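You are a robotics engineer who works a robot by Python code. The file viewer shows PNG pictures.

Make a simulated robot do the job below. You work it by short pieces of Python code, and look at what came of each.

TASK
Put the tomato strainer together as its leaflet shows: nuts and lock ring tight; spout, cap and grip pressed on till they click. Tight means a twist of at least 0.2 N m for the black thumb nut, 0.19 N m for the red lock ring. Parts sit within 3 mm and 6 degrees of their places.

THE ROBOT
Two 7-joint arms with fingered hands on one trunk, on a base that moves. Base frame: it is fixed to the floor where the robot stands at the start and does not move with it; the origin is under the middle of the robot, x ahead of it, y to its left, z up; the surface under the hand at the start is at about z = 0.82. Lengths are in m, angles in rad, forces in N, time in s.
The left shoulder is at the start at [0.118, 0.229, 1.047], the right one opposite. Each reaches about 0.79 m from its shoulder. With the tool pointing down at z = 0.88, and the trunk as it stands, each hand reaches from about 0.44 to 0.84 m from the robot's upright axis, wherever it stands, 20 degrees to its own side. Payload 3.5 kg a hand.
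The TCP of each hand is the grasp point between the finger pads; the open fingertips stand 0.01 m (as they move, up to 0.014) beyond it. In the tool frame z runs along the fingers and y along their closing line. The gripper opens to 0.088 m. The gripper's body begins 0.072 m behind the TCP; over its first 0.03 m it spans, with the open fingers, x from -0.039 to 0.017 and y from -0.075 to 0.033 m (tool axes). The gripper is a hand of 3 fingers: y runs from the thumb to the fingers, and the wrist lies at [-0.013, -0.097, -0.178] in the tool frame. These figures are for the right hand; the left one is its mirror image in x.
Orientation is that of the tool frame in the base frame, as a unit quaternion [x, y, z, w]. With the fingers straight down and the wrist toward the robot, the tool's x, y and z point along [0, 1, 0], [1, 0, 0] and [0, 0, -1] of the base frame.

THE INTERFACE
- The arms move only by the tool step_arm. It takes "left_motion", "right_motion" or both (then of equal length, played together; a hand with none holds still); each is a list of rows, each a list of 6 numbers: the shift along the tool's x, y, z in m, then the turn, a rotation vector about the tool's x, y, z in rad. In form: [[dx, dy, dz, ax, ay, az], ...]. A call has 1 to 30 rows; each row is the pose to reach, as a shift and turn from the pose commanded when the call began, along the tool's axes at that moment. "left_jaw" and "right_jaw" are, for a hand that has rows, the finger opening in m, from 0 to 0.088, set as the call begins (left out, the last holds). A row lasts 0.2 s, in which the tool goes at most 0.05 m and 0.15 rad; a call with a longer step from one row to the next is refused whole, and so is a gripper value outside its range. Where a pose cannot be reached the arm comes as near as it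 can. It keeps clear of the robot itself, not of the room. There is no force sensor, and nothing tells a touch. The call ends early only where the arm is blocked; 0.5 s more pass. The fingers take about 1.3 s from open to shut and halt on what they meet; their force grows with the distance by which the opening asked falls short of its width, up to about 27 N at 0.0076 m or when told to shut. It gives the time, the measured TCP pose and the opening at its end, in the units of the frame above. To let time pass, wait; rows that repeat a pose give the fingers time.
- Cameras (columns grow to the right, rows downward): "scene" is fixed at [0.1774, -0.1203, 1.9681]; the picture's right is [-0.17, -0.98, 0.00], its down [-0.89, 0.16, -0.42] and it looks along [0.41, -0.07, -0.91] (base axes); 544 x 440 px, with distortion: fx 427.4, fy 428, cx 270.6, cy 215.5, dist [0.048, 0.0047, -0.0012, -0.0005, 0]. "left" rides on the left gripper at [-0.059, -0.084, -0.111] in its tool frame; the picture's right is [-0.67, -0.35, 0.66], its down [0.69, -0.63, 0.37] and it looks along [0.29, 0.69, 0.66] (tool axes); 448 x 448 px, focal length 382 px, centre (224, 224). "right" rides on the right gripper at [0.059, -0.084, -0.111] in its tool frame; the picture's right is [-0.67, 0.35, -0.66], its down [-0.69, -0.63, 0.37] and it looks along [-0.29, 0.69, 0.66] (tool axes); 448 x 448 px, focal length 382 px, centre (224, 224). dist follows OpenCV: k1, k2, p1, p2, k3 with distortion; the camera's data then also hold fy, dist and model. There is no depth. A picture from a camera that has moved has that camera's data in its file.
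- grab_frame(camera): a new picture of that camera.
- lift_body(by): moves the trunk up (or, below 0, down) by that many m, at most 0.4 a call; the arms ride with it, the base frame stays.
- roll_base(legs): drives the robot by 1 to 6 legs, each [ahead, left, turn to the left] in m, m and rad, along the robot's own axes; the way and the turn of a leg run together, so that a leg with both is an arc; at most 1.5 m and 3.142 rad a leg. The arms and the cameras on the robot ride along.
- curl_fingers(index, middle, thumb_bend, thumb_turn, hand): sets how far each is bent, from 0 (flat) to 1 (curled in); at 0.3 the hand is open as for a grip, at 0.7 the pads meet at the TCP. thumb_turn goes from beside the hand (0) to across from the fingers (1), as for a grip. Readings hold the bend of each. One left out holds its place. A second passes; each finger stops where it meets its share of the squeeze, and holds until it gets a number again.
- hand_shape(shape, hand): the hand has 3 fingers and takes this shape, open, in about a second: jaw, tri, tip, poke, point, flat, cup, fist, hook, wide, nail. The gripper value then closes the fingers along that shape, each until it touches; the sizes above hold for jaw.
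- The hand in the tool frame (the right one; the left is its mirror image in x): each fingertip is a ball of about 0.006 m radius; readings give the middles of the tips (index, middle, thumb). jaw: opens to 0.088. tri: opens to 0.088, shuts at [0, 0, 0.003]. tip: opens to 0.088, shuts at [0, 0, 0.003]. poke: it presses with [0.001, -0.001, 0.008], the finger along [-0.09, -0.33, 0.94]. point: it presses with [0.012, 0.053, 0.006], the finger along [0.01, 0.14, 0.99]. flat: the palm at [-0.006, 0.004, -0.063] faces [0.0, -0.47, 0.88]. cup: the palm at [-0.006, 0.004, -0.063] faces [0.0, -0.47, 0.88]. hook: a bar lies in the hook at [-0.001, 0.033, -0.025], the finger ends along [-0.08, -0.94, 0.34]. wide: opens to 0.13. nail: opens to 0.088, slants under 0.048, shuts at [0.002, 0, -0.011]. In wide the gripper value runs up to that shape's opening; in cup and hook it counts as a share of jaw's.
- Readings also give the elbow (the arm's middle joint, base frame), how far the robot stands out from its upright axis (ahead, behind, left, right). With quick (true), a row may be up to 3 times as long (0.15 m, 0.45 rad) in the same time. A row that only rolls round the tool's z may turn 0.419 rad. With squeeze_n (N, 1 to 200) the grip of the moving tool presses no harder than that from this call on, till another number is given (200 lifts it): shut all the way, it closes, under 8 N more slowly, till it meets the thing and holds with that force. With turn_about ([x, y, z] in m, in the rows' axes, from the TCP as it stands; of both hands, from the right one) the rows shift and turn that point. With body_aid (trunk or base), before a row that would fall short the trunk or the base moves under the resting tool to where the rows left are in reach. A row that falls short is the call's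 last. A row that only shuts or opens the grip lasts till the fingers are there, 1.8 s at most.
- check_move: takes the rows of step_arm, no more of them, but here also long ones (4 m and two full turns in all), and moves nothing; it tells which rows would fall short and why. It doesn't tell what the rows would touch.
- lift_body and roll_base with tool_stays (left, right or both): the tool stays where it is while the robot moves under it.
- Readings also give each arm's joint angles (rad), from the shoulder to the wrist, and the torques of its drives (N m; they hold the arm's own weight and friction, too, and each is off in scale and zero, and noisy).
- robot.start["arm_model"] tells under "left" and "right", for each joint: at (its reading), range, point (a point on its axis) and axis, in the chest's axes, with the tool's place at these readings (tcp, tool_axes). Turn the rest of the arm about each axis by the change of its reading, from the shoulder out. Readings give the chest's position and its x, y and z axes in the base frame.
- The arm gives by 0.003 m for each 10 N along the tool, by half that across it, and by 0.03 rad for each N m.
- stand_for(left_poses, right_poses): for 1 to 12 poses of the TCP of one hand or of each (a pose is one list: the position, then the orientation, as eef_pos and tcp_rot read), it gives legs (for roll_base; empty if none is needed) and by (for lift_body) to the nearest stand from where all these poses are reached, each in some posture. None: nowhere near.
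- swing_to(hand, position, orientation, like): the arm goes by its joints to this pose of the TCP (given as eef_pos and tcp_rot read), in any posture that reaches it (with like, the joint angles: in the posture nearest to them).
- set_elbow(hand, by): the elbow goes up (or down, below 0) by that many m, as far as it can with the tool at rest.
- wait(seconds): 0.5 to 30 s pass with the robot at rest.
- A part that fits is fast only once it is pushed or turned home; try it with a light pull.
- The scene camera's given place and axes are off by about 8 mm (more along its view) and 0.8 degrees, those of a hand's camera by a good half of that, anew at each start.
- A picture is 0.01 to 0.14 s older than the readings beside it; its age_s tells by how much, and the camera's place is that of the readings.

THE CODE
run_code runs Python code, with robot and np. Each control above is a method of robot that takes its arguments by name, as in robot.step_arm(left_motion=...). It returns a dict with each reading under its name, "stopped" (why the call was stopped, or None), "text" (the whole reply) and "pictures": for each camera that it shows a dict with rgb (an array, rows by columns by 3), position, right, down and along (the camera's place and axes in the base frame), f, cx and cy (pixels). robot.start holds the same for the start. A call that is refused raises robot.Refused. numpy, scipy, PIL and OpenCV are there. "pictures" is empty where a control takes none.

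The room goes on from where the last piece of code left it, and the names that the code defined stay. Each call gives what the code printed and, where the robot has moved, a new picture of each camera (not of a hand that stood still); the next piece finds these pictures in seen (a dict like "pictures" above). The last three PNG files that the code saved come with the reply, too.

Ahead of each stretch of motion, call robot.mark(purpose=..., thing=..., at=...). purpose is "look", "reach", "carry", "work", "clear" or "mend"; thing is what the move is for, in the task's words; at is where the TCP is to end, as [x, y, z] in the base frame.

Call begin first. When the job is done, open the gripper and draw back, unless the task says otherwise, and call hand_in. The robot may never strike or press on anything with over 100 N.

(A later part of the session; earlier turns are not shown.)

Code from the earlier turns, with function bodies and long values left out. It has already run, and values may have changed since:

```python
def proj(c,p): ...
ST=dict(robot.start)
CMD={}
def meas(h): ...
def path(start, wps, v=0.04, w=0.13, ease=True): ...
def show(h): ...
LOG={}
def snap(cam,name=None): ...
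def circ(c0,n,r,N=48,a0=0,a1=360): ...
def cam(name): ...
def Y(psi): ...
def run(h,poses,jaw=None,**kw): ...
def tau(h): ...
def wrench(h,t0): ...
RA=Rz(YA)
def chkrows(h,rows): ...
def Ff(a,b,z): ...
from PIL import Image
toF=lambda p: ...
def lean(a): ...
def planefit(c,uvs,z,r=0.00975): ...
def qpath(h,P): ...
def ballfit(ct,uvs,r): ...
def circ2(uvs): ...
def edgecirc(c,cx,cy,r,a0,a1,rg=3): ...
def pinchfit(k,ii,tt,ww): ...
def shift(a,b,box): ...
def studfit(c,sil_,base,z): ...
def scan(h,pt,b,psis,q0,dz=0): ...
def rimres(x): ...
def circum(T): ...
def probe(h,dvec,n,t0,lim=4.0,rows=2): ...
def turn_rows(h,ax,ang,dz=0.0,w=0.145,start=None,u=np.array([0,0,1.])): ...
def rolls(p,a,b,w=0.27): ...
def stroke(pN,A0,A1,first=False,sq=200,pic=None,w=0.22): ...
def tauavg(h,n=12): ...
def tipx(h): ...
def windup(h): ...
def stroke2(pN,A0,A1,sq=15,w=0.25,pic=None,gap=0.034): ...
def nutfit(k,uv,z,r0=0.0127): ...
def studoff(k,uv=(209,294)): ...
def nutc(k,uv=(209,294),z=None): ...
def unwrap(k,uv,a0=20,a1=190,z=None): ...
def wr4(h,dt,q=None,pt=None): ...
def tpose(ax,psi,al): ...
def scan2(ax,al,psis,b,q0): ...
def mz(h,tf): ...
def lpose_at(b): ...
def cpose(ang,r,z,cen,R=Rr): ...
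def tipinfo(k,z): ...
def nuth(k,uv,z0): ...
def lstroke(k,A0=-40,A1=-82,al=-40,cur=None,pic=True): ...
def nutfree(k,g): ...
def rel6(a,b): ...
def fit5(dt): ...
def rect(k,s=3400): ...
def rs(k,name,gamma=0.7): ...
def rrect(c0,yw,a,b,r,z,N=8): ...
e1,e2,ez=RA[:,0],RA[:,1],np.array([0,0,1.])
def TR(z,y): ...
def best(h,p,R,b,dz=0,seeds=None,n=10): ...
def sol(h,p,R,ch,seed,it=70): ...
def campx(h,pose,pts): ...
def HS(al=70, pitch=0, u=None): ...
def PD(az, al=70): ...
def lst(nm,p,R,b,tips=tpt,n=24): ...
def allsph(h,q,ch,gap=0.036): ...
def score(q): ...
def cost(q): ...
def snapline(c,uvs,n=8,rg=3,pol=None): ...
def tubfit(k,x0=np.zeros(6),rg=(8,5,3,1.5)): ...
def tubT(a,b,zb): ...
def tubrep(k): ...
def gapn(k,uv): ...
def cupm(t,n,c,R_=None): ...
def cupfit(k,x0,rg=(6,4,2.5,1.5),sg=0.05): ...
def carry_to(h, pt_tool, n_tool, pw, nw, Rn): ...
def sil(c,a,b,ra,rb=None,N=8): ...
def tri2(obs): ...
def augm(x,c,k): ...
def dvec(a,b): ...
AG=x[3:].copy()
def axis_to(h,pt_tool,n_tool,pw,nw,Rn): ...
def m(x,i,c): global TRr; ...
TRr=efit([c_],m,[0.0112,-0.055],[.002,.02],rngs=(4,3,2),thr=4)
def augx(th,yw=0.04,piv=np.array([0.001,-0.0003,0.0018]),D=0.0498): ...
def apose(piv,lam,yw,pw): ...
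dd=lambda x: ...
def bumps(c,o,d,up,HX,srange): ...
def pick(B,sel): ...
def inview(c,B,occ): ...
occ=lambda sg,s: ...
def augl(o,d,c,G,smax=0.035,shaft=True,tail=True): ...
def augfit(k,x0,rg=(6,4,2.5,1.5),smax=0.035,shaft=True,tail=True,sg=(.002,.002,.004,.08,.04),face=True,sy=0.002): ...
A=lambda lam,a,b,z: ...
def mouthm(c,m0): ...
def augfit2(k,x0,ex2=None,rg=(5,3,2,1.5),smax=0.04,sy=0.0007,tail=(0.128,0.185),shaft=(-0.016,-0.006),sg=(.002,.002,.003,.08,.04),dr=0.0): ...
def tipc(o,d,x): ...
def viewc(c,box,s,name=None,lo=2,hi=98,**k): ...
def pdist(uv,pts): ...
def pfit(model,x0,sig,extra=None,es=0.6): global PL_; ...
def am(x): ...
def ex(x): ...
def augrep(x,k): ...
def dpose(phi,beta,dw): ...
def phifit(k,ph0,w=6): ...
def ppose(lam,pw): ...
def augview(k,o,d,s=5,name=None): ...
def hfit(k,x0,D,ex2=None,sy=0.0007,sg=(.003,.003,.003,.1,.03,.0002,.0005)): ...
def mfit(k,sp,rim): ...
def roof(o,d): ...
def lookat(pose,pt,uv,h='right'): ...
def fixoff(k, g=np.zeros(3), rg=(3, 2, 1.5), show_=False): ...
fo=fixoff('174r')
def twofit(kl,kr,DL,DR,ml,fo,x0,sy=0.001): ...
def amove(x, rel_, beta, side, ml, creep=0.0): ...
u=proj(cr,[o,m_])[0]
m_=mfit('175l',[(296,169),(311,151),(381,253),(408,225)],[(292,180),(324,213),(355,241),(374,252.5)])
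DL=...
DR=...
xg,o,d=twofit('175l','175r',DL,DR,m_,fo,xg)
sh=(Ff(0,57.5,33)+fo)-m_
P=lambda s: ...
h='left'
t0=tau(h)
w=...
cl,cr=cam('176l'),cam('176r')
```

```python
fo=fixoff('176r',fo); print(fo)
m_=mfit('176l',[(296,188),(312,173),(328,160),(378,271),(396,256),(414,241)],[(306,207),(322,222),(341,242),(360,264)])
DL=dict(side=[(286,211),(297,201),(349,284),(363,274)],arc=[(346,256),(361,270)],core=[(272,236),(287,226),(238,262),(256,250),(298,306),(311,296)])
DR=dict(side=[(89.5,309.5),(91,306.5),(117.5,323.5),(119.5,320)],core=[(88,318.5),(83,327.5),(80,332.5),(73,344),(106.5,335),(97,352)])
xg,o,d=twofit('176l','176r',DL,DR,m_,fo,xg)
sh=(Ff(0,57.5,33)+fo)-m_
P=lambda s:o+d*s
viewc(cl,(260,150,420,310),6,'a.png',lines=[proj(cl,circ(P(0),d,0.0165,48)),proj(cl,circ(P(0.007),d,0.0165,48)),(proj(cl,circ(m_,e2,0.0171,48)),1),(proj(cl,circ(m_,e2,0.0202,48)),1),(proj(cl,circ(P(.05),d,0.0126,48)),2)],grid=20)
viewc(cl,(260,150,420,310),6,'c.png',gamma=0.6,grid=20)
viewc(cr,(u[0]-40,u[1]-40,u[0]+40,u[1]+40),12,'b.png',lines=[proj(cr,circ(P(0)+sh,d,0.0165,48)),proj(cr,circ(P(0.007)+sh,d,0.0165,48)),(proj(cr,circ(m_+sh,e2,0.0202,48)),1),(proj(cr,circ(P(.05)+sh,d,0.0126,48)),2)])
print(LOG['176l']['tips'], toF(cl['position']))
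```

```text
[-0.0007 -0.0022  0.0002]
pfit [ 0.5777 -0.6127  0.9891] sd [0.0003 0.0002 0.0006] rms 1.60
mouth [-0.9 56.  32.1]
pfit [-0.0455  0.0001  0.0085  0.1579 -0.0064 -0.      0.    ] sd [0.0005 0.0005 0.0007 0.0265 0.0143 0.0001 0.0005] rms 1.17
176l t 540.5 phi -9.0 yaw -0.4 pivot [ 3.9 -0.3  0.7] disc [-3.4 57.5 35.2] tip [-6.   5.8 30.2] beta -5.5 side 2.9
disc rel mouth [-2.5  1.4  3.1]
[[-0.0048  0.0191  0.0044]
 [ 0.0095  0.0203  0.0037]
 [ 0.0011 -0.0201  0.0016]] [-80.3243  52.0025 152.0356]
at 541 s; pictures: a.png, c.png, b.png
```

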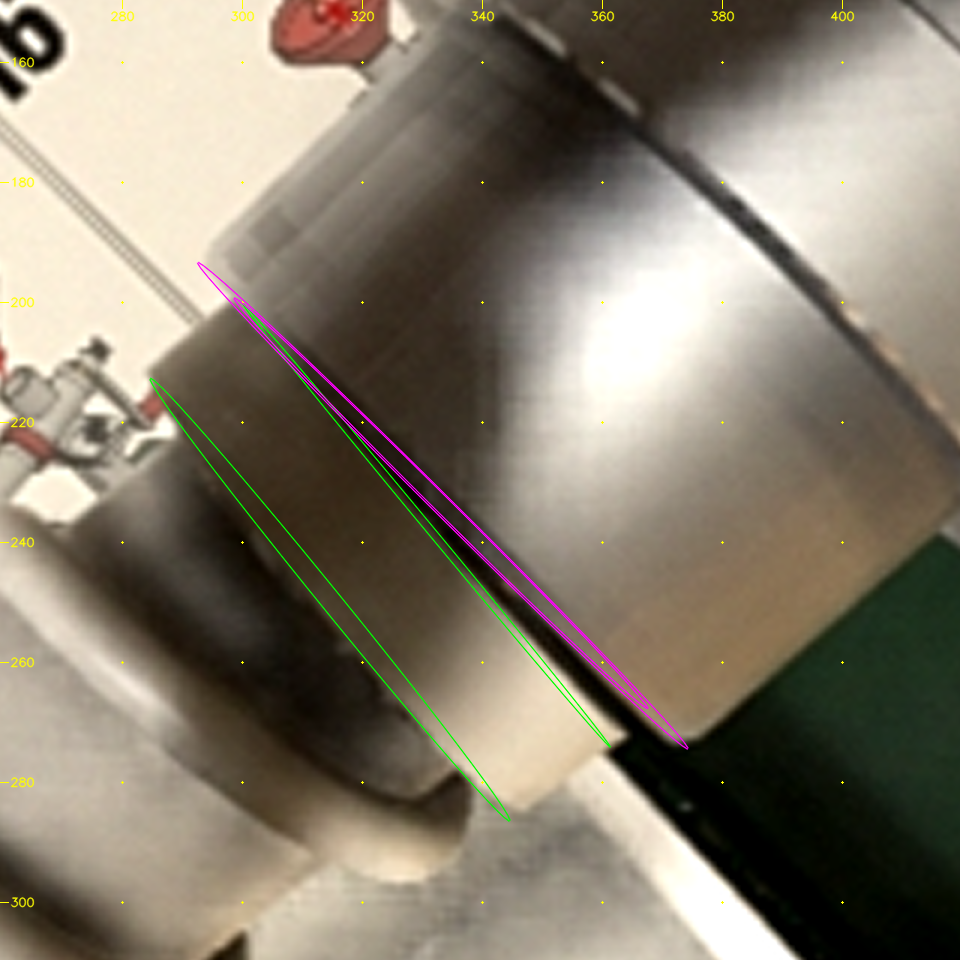

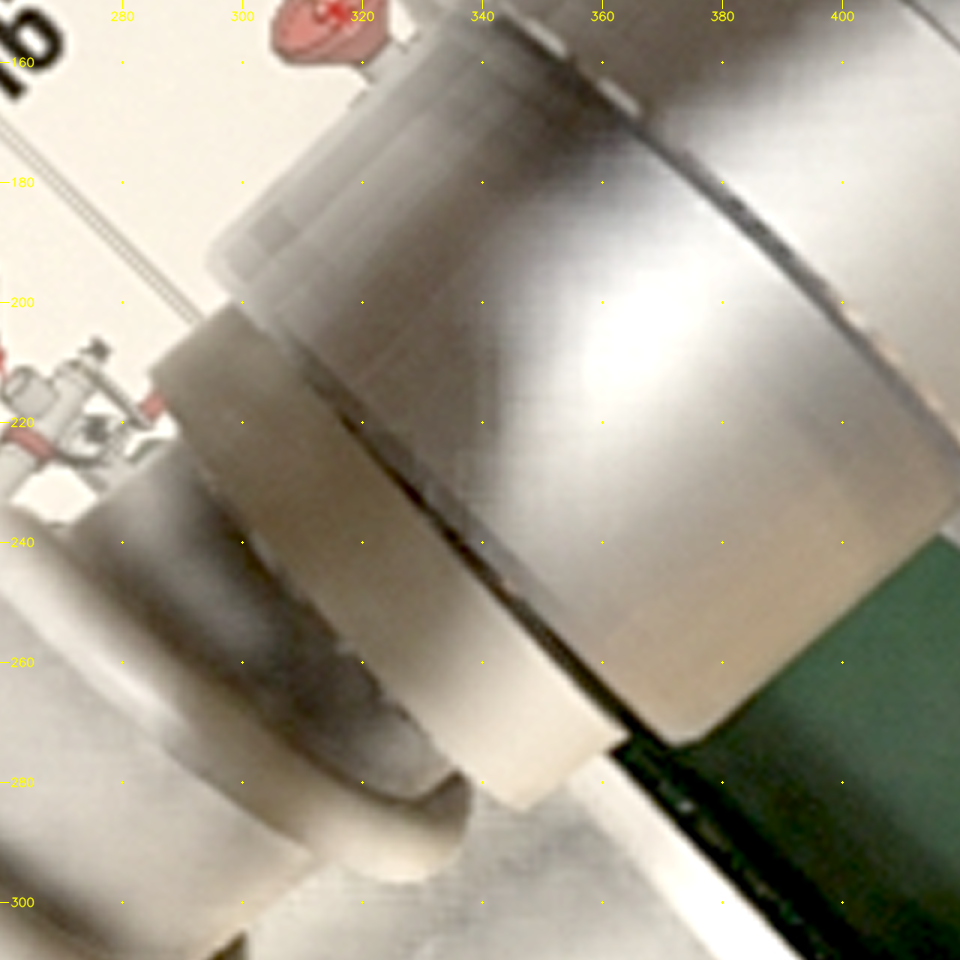

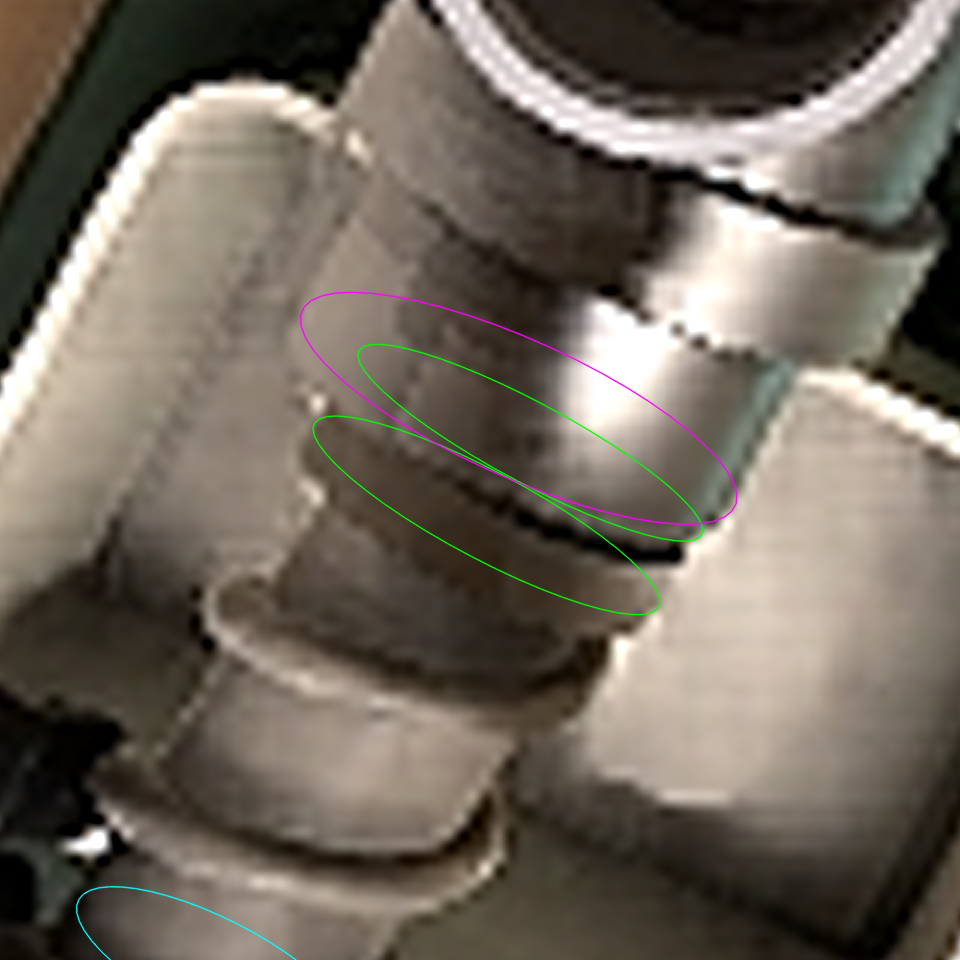

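```python
w=[amove(xg,r_,b_,s_,m_) for r_,b_,s_ in [((-2.0,3.5,2.0),-6.5,2.5),((-0.8,3.5,-0.8),-8,2),((-0.4,2.5,-2.0),-9,1.5)]]
for p_,R_ in w: print(toF(p_).round(1))
robot.mark(purpose='carry',thing='auger',at=[float(a) for a in w[-1][0]])
r=run(h,w); show(h); print(wrench(h,t0).round(2))
snap('left','177l'); snap('right','177r')
cl,cr=cam('177l'),cam('177r')
viewc(cl,(240,150,420,330),5.5,'a.png',grid=20,gamma=0.7)
viewc(cr,(u[0]-40,u[1]-40,u[0]+40,u[1]+40),12,'b.png',grid=10)
print(LOG['177l']['tips'])
```

```text
[  0.4 106.5  39.9]
[  1.1 106.4  38.3]
[  1.1 105.2  37.9]
left t 541.5 pos [ 0.5859 -0.564   0.9947] err [ 0.8071  0.0143 -0.2194] rot err [-0.1769  0.0911  0.129 ] gap 0.0216 
   q [2.18, 0.305, -1.246, 1.105, 1.829, -1.977, 2.037] tau [15.86, 6.06, 5.07, -1.34, -0.45, -0.21, -0.01]
[ 0.25  1.15 -0.79 -0.41 -0.1  -0.2 ]
[[-0.0048  0.0191  0.0044]
 [ 0.0091  0.0203  0.0037]
 [ 0.0011 -0.0201  0.0016]]
at 541 s; pictures: scene, left, a.png, b.png
```

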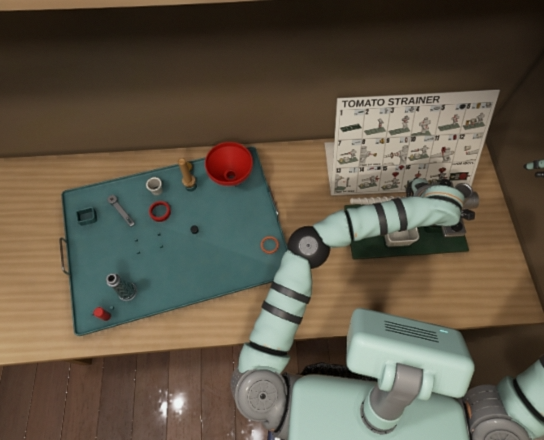

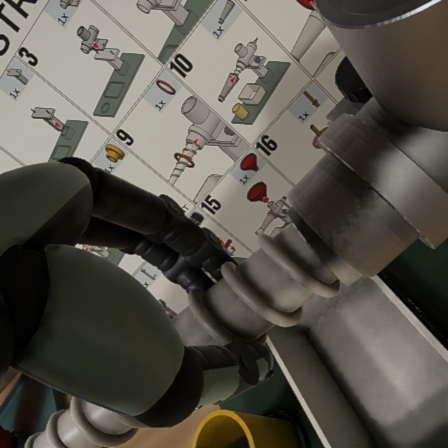

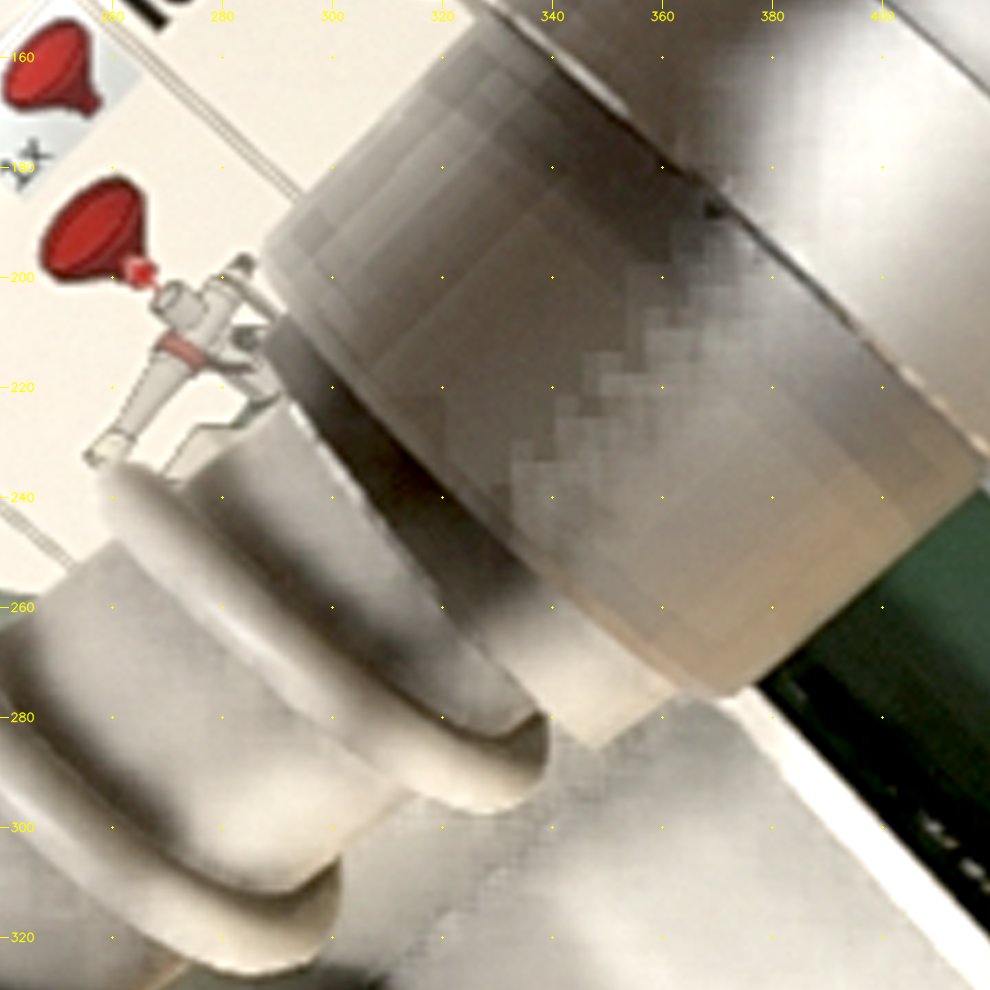

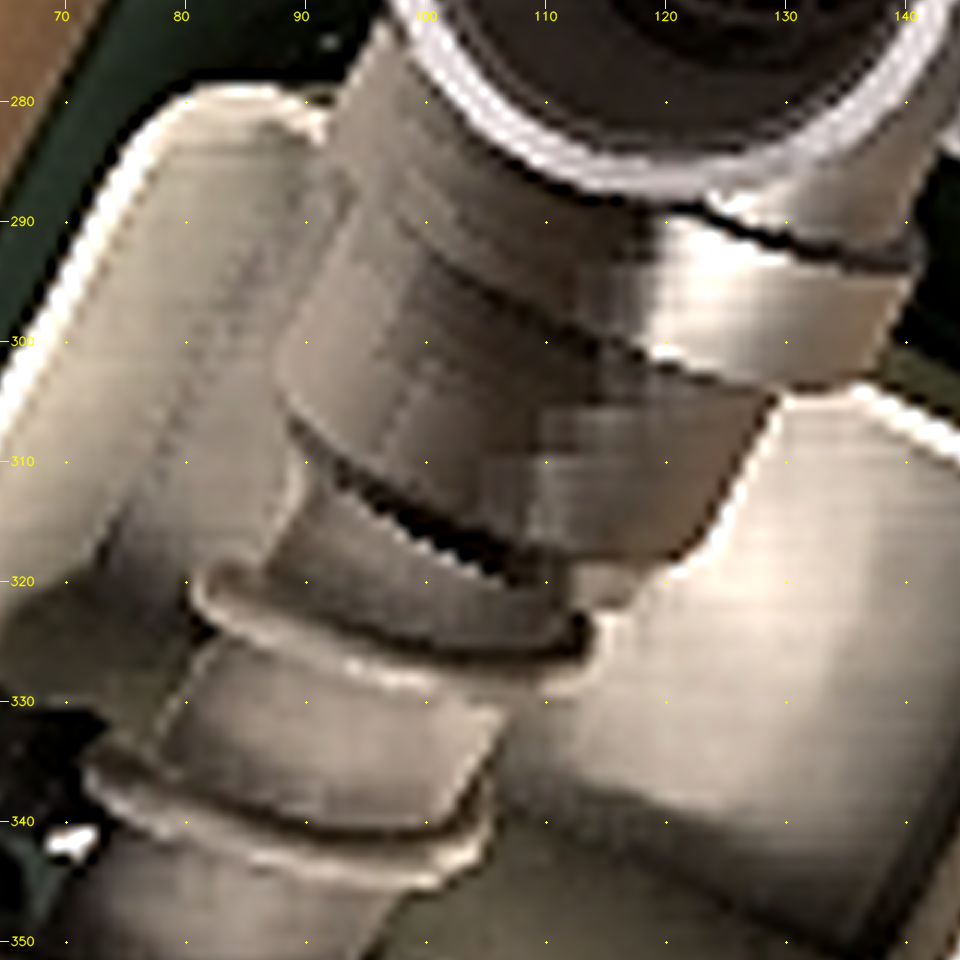

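```python
fo=fixoff('177r',np.zeros(3)); print(fo)
m_=mfit('177l',[(289,191),(305,175),(323,157),(376,274),(396,256),(415,239)],[(300,215),(320,236),(340,255),(361,273)])
DL=dict(side=[(287.5,212),(291,208),(349,285),(362,276)],core=[(273,236),(287,226),(245,259),(258,250),(302,305),(314,296)])
DR=dict(side=[(89,308),(116.5,322)],core=[(87,317),(81,326.5),(78,332.5),(106,333),(103,338),(97,349)])
xg,o,d=twofit('177l','177r',DL,DR,m_,fo,xg)
sh=(Ff(0,57.5,33)+fo)-m_
P=lambda s:o+d*s
viewc(cl,(260,150,420,310),6,'a.png',lines=[proj(cl,circ(P(0),d,0.0165,48)),proj(cl,circ(P(0.007),d,0.0165,48)),(proj(cl,circ(m_,e2,0.0171,48)),1),(proj(cl,circ(m_,e2,0.0202,48)),1),(proj(cl,circ(P(.05),d,0.0126,48)),2)],grid=20)
viewc(cr,(u[0]-40,u[1]-40,u[0]+40,u[1]+40),12,'b.png',lines=[proj(cr,circ(P(0)+sh,d,0.0165,48)),proj(cr,circ(P(0.007)+sh,d,0.0165,48)),(proj(cr,circ(m_+sh,e2,0.0202,48)),1),(proj(cr,circ(P(.05)+sh,d,0.0126,48)),2)])
```

```text
[ 0.      0.0004 -0.0001]
pfit [ 0.58   -0.6091  0.9873] sd [0.0003 0.0001 0.0005] rms 1.41
mouth [ 1.  59.8 30.3]
pfit [-0.0454 -0.      0.0092  0.1378  0.0077  0.0001  0.    ] sd [0.003  0.0005 0.0009 0.0298 0.0174 0.0001 0.0005] rms 0.71
177l t 541.5 phi -7.9 yaw 0.4 pivot [4.1 0.4 2.3] disc [ 0.5 59.9 28.6] tip [-1.5  8.5 21.6] beta -7.8 side 2.2
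disc rel mouth [-0.5  0.1 -1.7]
at 541 s; pictures: a.png, b.png
```

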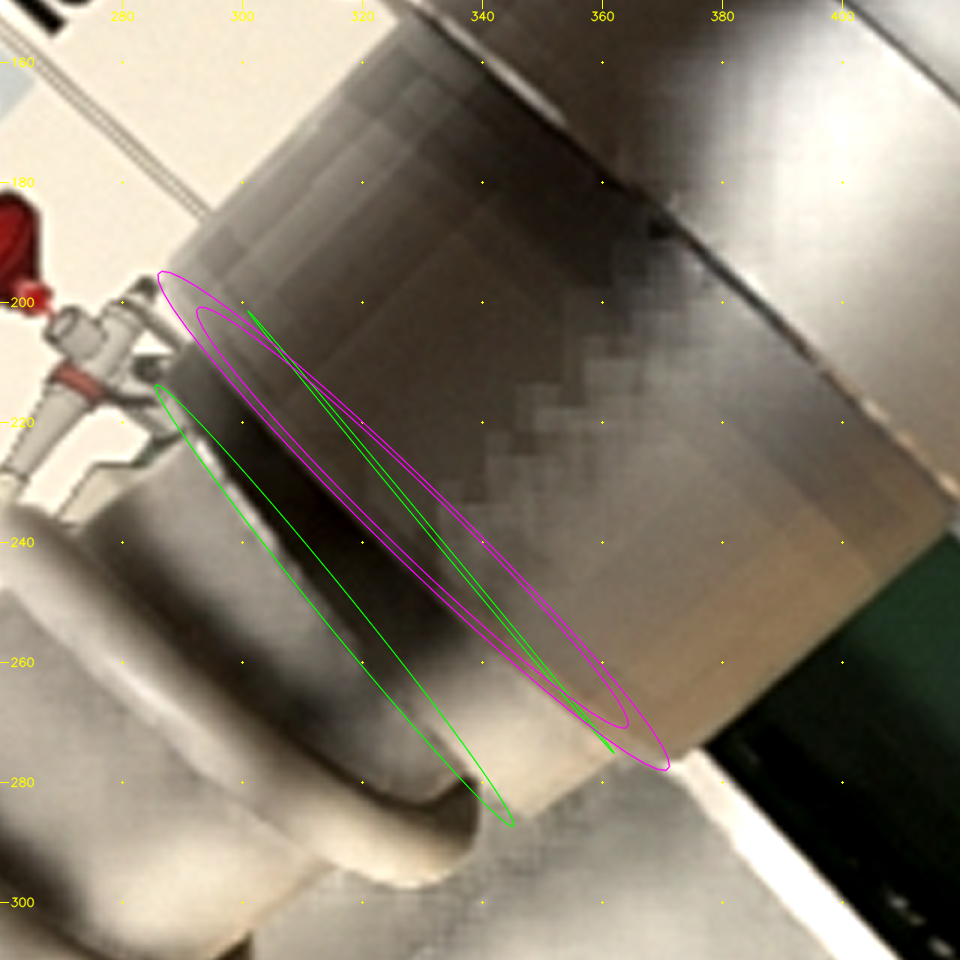

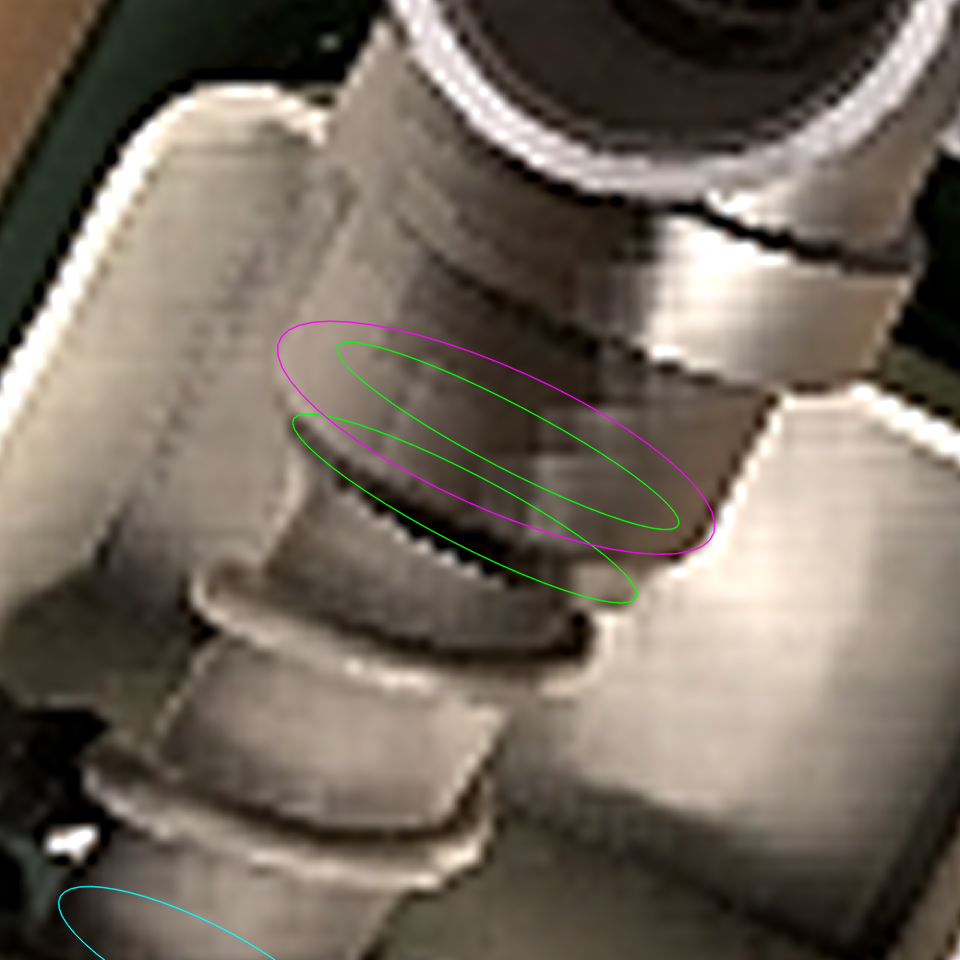

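```python
w=[amove(xg,r_,b_,s_,m_) for r_,b_,s_ in [((-0.1,-0.1,-0.3),-7.3,2),((0,-0.6,0.7),-6.3,1.6),((0,-1.6,1.0),-5.2,1.2),((0,-3.2,1.0),-4.2,0.8),((0,-5.5,0.8),-3.3,0.4),((0,-8,0.8),-2.6,0.2)]]
for p_,R_ in w: print(toF(p_).round(1))
robot.mark(purpose='carry',thing='auger',at=[float(a) for a in w[-1][0]])
t0=tau(h)
r=run(h,w); show(h); print(wrench(h,t0).round(2))
snap('left','178l'); snap('right','178r')
cl,cr=cam('178l'),cam('178r')
viewc(cl,(220,150,420,350),5,'a.png',grid=20,gamma=0.7)
viewc(cr,(u[0]-50,u[1]-50,u[0]+50,u[1]+50),10,'b.png',grid=10)
print(LOG['178l']['tips'])
```

```text
[  1.4 105.1  39. ]
[  1.2 104.8  39.2]
[  0.9 103.9  38.6]
[  0.6 102.4  37.8]
[  0.3 100.2  36.9]
[ 0.1 97.8 36.3]
left t 543.0 pos [ 0.5825 -0.572   0.9938] err [-0.7339 -0.6857  0.5021] rot err [-0.015   0.1021 -0.2276] gap 0.0217 
   q [2.161, 0.326, -1.236, 1.154, 1.787, -1.92, 2.105] tau [15.44, 6.18, 5.39, -1.07, -0.58, -0.06, 0.02]
[-0.08 -0.17  0.41  0.29  0.15  0.15]
[[-0.0048  0.0191  0.0044]
 [ 0.0091  0.0185  0.0036]
 [ 0.0004 -0.0202  0.0019]]
at 543 s; pictures: scene, left, a.png, b.png
```

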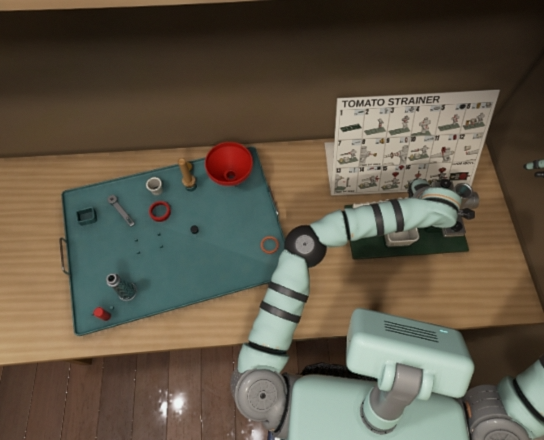

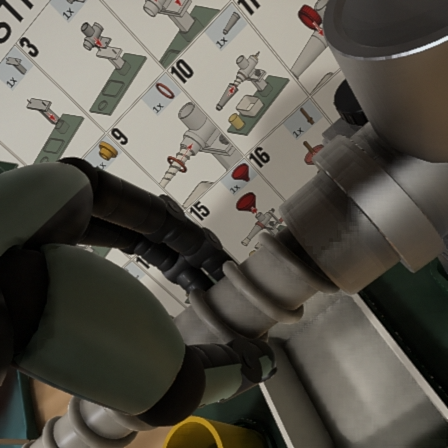

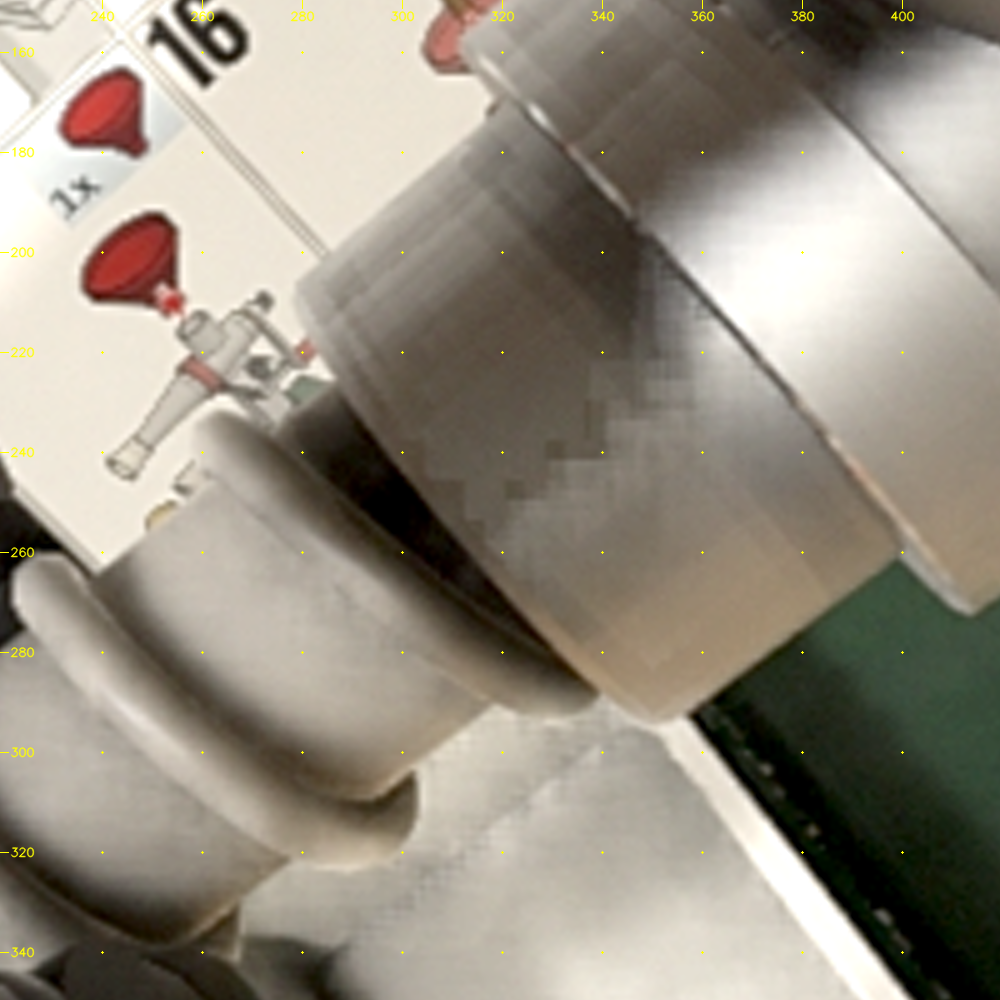

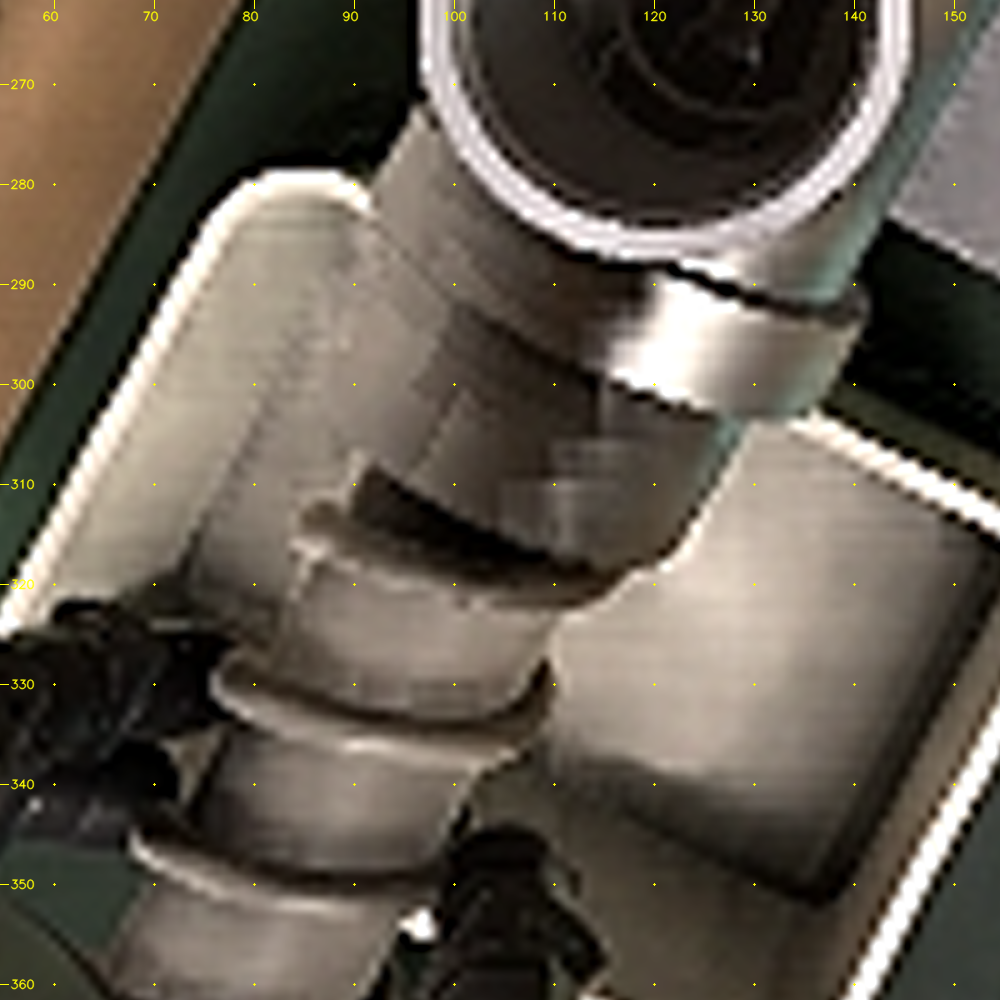

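```python
p0,R0=CMD[h]
pe=Ff(0.3,76.5,34.8)
w=[(p0+(pe-p0)*s,R0) for s in (0.15,0.35,0.55,0.75,0.9,1.0)]
print(chkrows(h,w))
```

```text
left 6 rows: every row is in reach
True
at 543 s; pictures: scene
```

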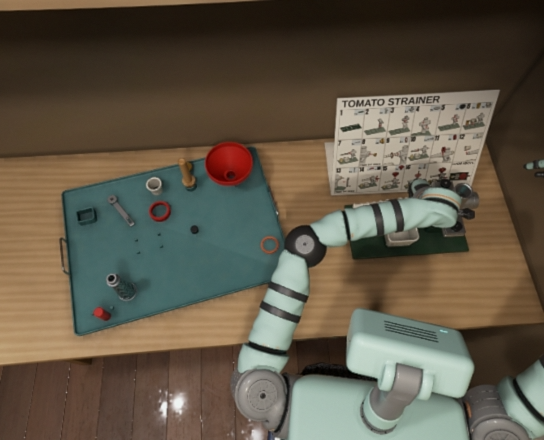

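```python
robot.mark(purpose='carry',thing='auger',at=[float(a) for a in w[-1][0]])
t0=tau(h)
r=run(h,w); show(h); print(wrench(h,t0).round(2))
snap('left','179l'); snap('right','179r')
cl,cr=cam('179l'),cam('179r')
viewc(cr,(20,220,180,420),5,'b.png',grid=20)
print(LOG['179l']['tips'],toF(meas(h)[0]), RA.T@meas(h)[1])
```

```text
left t 544.5 pos [ 0.5798 -0.5942  0.9917] err [-1.3265 -1.7126 -0.1   ] rot err [-0.015   0.1021 -0.2276] gap 0.0217 
   q [2.178, 0.243, -1.23, 1.031, 1.763, -1.897, 2.059] tau [16.26, 6.07, 5.08, -1.02, -0.49, -0.07, 0.03]
[ 0.64  0.14 -0.38 -0.11 -0.   -0.09]
[[-0.0048  0.0191  0.0044]
 [ 0.0091  0.0185  0.0036]
 [ 0.0004 -0.0202  0.0019]] [-0.8322 74.6531 34.7   ] [[ 0.0012  1.     -0.0051]
 [ 0.996  -0.0017 -0.0894]
 [-0.0895 -0.005  -0.996 ]]
at 545 s; pictures: scene, left, b.png
```

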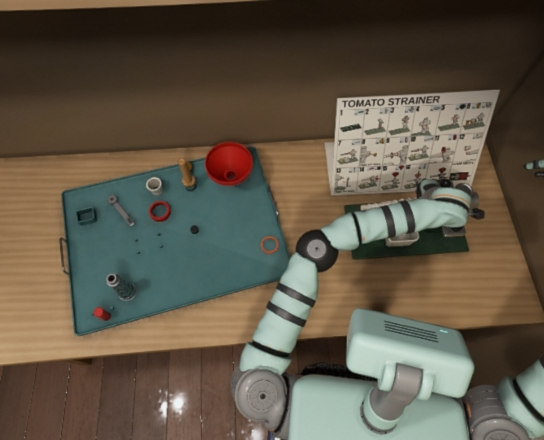

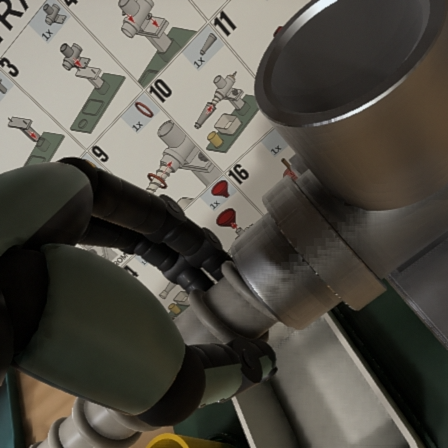

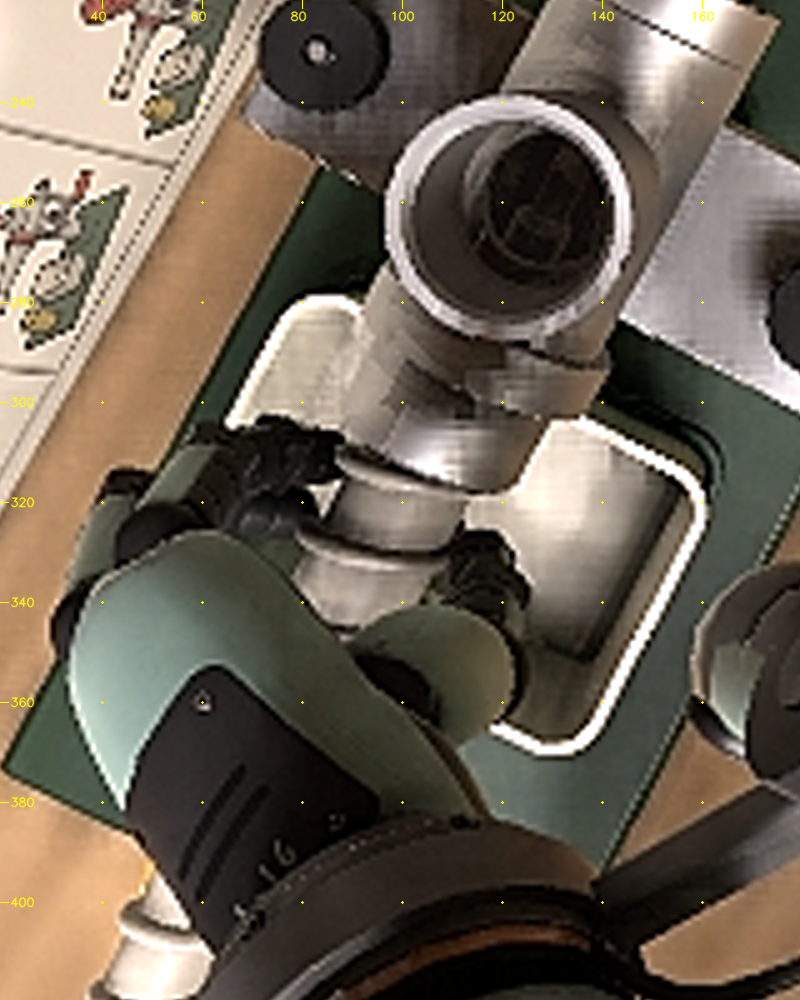

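```python
p0,R0=CMD[h]
Rv=Y(-6.25)
print(RA.T@Rv)
pe=Ff(0.3,153,30)
w=[(p0+np.array([0,0,-0.0008]),R0),(p0+np.array([0,0,-0.0015]),R0),(p0+e2*0.001+np.array([0,0,-0.0015]),R0)]+path((p0+e2*0.001+np.array([0,0,-0.0015]),R0),[(pe,Rv)],0.02,0.05)
print(len(w))
robot.mark(purpose='reach',thing='auger',at=[float(a) for a in w[-1][0]])
r=run(h,w,jaw=0.05); show(h)
snap('left','180l'); snap('right','180r')
cl,cr=cam('180l'),cam('180r')
viewc(cr,(0,220,180,448),4.5,'b.png',grid=20)
viewc(cl,(100,60,448,448),2.6,'a.png',grid=20,gamma=0.7)
```

```text
[[-0.  1.  0.]
 [ 1. -0.  0.]
 [ 0.  0. -1.]]
8
left t 547.6 pos [ 0.5886 -0.5176  0.9887] err [-0.8548 -1.158   1.7   ] rot err [-0.0765  0.0853 -0.0737] gap 0.0499 
   q [2.145, 0.478, -1.274, 1.365, 1.874, -2.018, 2.169] tau [14.44, 4.82, 5.47, -1.54, -0.44, -0.13, -0.04]
at 548 s; pictures: scene, left, b.png, a.png
```

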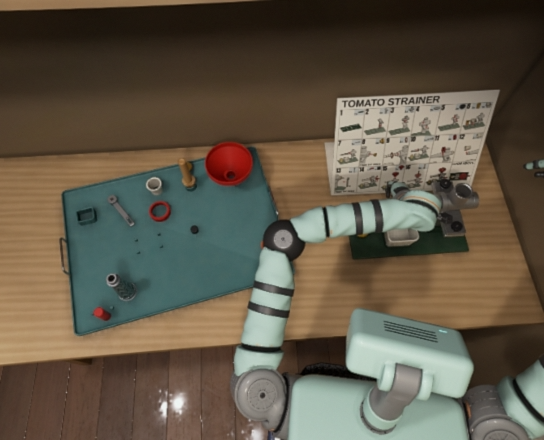

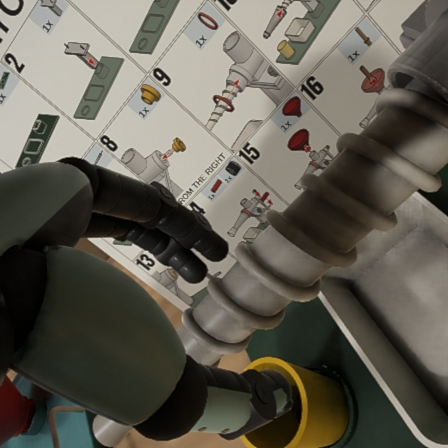

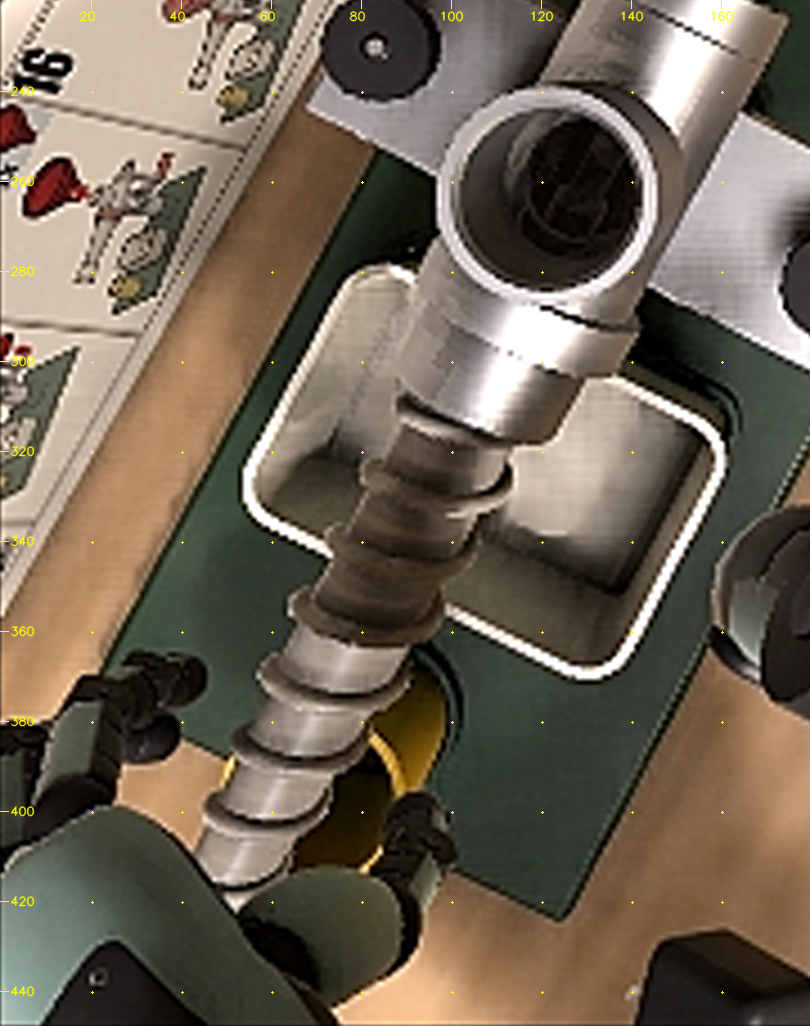

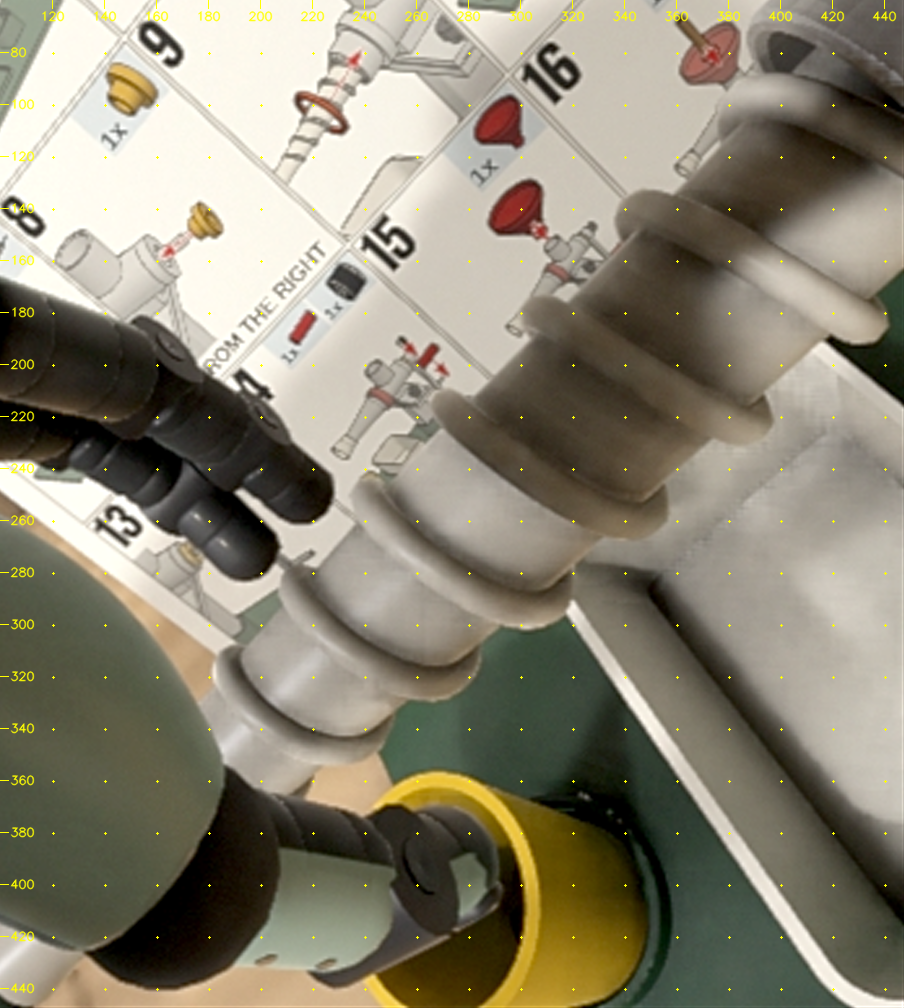

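```python
print(TRr, AG)
fo=fixoff('180r',np.zeros(3)); print(fo)
def am(x):
    o=Ff(x[0],28,x[1]); d=Ff(x[2],153,x[3])-o; d/=np.linalg.norm(d); P=lambda s:o+d*s; rt=lambda s:TRr[0]+TRr[1]*(s-0.12)+0.0004+x[4]/1000
    return [(cl,sil(cl,P(0.03),P(0.08),AG[3]),[(362,133),(378,114),(322,176),(340,155),(398,203),(414,193),(358,246),(374,230)]),
            (cl,sil(cl,P(0.085),P(0.16),rt(0.085),rt(0.16)),[(252,242),(266,227),(222,278),(236,263),(195,311),(206,298),(322,278),(334,267),(285,310),(250,337),(220,362)]),
            (cr,sil(cr,P(0.085)+fo,P(0.16)+fo,rt(0.085),rt(0.16)),[(64,364),(56,380),(49,394),(44,407),(89,368),(81,382),(73,396),(66,409)])]
x=pfit(am,[0,33,0,27,0],[.7,.7,5,8,.3])
print(x, toF(meas(h)[0]))
```

```text
[ 0.0112 -0.0679] [0.0167 0.0072 0.006  0.0126]
[-0.      0.0001 -0.0001]
pfit [ 0.7177 32.6071  0.0502 28.5737 -0.1451] sd [0.4543 0.6068 0.3363 0.503  0.1012] rms 2.12
[ 0.7177 32.6071  0.0502 28.5737 -0.1451] [ -0.4237 151.7559  31.7   ]
at 548 s; pictures: none, as the robot has not moved
```

```python
p0,R0=CMD[h]
robot.mark(purpose='reach',thing='auger',at=[float(a) for a in p0])
r=run(h,[(p0,R0)],jaw=0.0,squeeze_n=14); show(h); print(ST['left_fingertips'])
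t0=tau(h)
pe=Ff(0.3,91,34)
w=[(p0+(pe-p0)*np.array([s,s,min(1,s*6+0.3)]),R0) for s in (0.03,0.12,0.25,0.4,0.55,0.7,0.82,0.92,1.0)]
robot.mark(purpose='carry',thing='auger',at=[float(a) for a in w[-1][0]])
r=run(h,w); show(h); print(wrench(h,t0).round(2))
snap('left','181l'); snap('right','181r')
cl,cr=cam('181l'),cam('181r')
viewc(cr,(40,150,220,400),4,'b.png',grid=20)
print(LOG['181l']['tips'],toF(meas(h)[0]))
```

```text
left t 549.5 pos [ 0.5884 -0.5179  0.9885] err [-1.0548 -1.458   1.5   ] rot err [-0.0765  0.0853 -0.0737] gap 0.0226 
   q [2.145, 0.476, -1.274, 1.363, 1.874, -2.018, 2.168] tau [14.44, 5.82, 5.87, -1.51, -0.48, -0.14, 0.0]
[[-0.0032, 0.0166, 0.0031], [0.0101, 0.0163, 0.0027], [-0.0003, -0.019, 0.0016]]
left t 551.6 pos [ 0.5825 -0.5794  0.9919] err [-0.2051 -1.3265  0.9   ] rot err [ 0.0088  0.1618 -0.0737] gap 0.0221 
   q [2.196, 0.241, -1.257, 1.018, 1.817, -1.974, 2.044] tau [14.76, 6.9, 4.77, -1.21, -0.5, -0.04, 0.05]
[-0.1  -1.74  1.57  0.43  0.18  0.17]
[[-0.0051  0.0165  0.0028]
 [ 0.0101  0.0163  0.0027]
 [-0.0003 -0.019   0.0016]] [ 0.2405 89.6591 34.9   ]
at 552 s; pictures: scene, left, b.png
```

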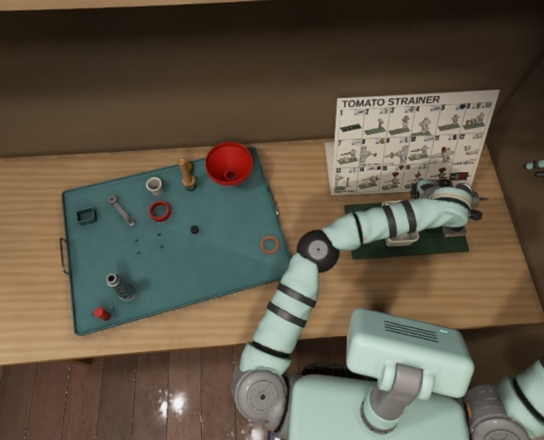

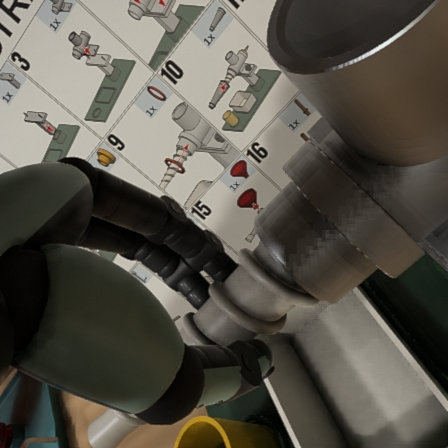

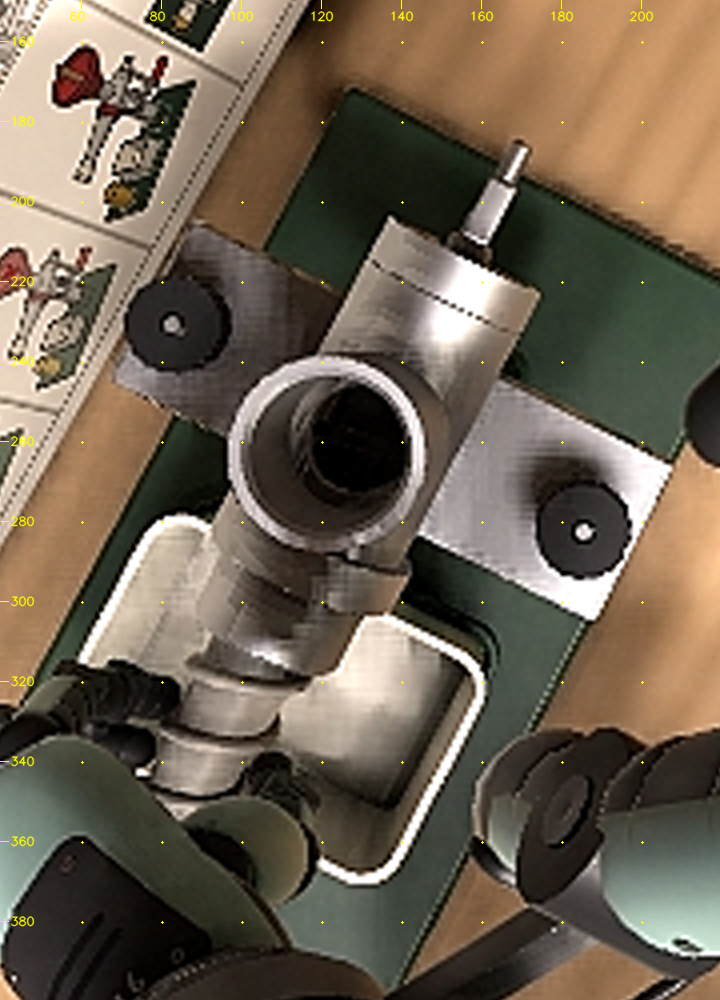

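```python
robot.mark(purpose='work',thing='auger',at=[float(a) for a in Ff(0.3,81,34)])
t0=tau(h)
probe(h,-e2*0.004,3,t0,lim=3.0,rows=2)
snap('right','182r'); snap('left','182l')
cr=cam('182r')
a=viewc(cam('181r'),(130,165,190,245),8,None,grid=10); b=viewc(cr,(130,165,190,245),8,None,grid=10)
Image.fromarray(np.hstack([a,b])).save('b.png')
print(LOG['182l']['tips'],toF(meas(h)[0]), fixoff('182r',np.zeros(3)))
```

```text
0 [ 1.4 86.8 34.7] cmd [ 0.3 87.  34. ] [ 1.28  0.54 -1.3  -0.14  0.05 -0.1 ]
1 [-0.4 82.3 36.5] cmd [ 0.3 83.  34. ] [ 0.75  3.9  -1.59 -0.47 -0.16 -0.17]
[[-0.0051  0.0165  0.0028]
 [ 0.0101  0.0163  0.0027]
 [ 0.0009 -0.019   0.0024]] [-0.3564 82.2501 36.5   ] [-0.0005 -0.0012 -0.    ]
at 553 s; pictures: scene, left, b.png
```

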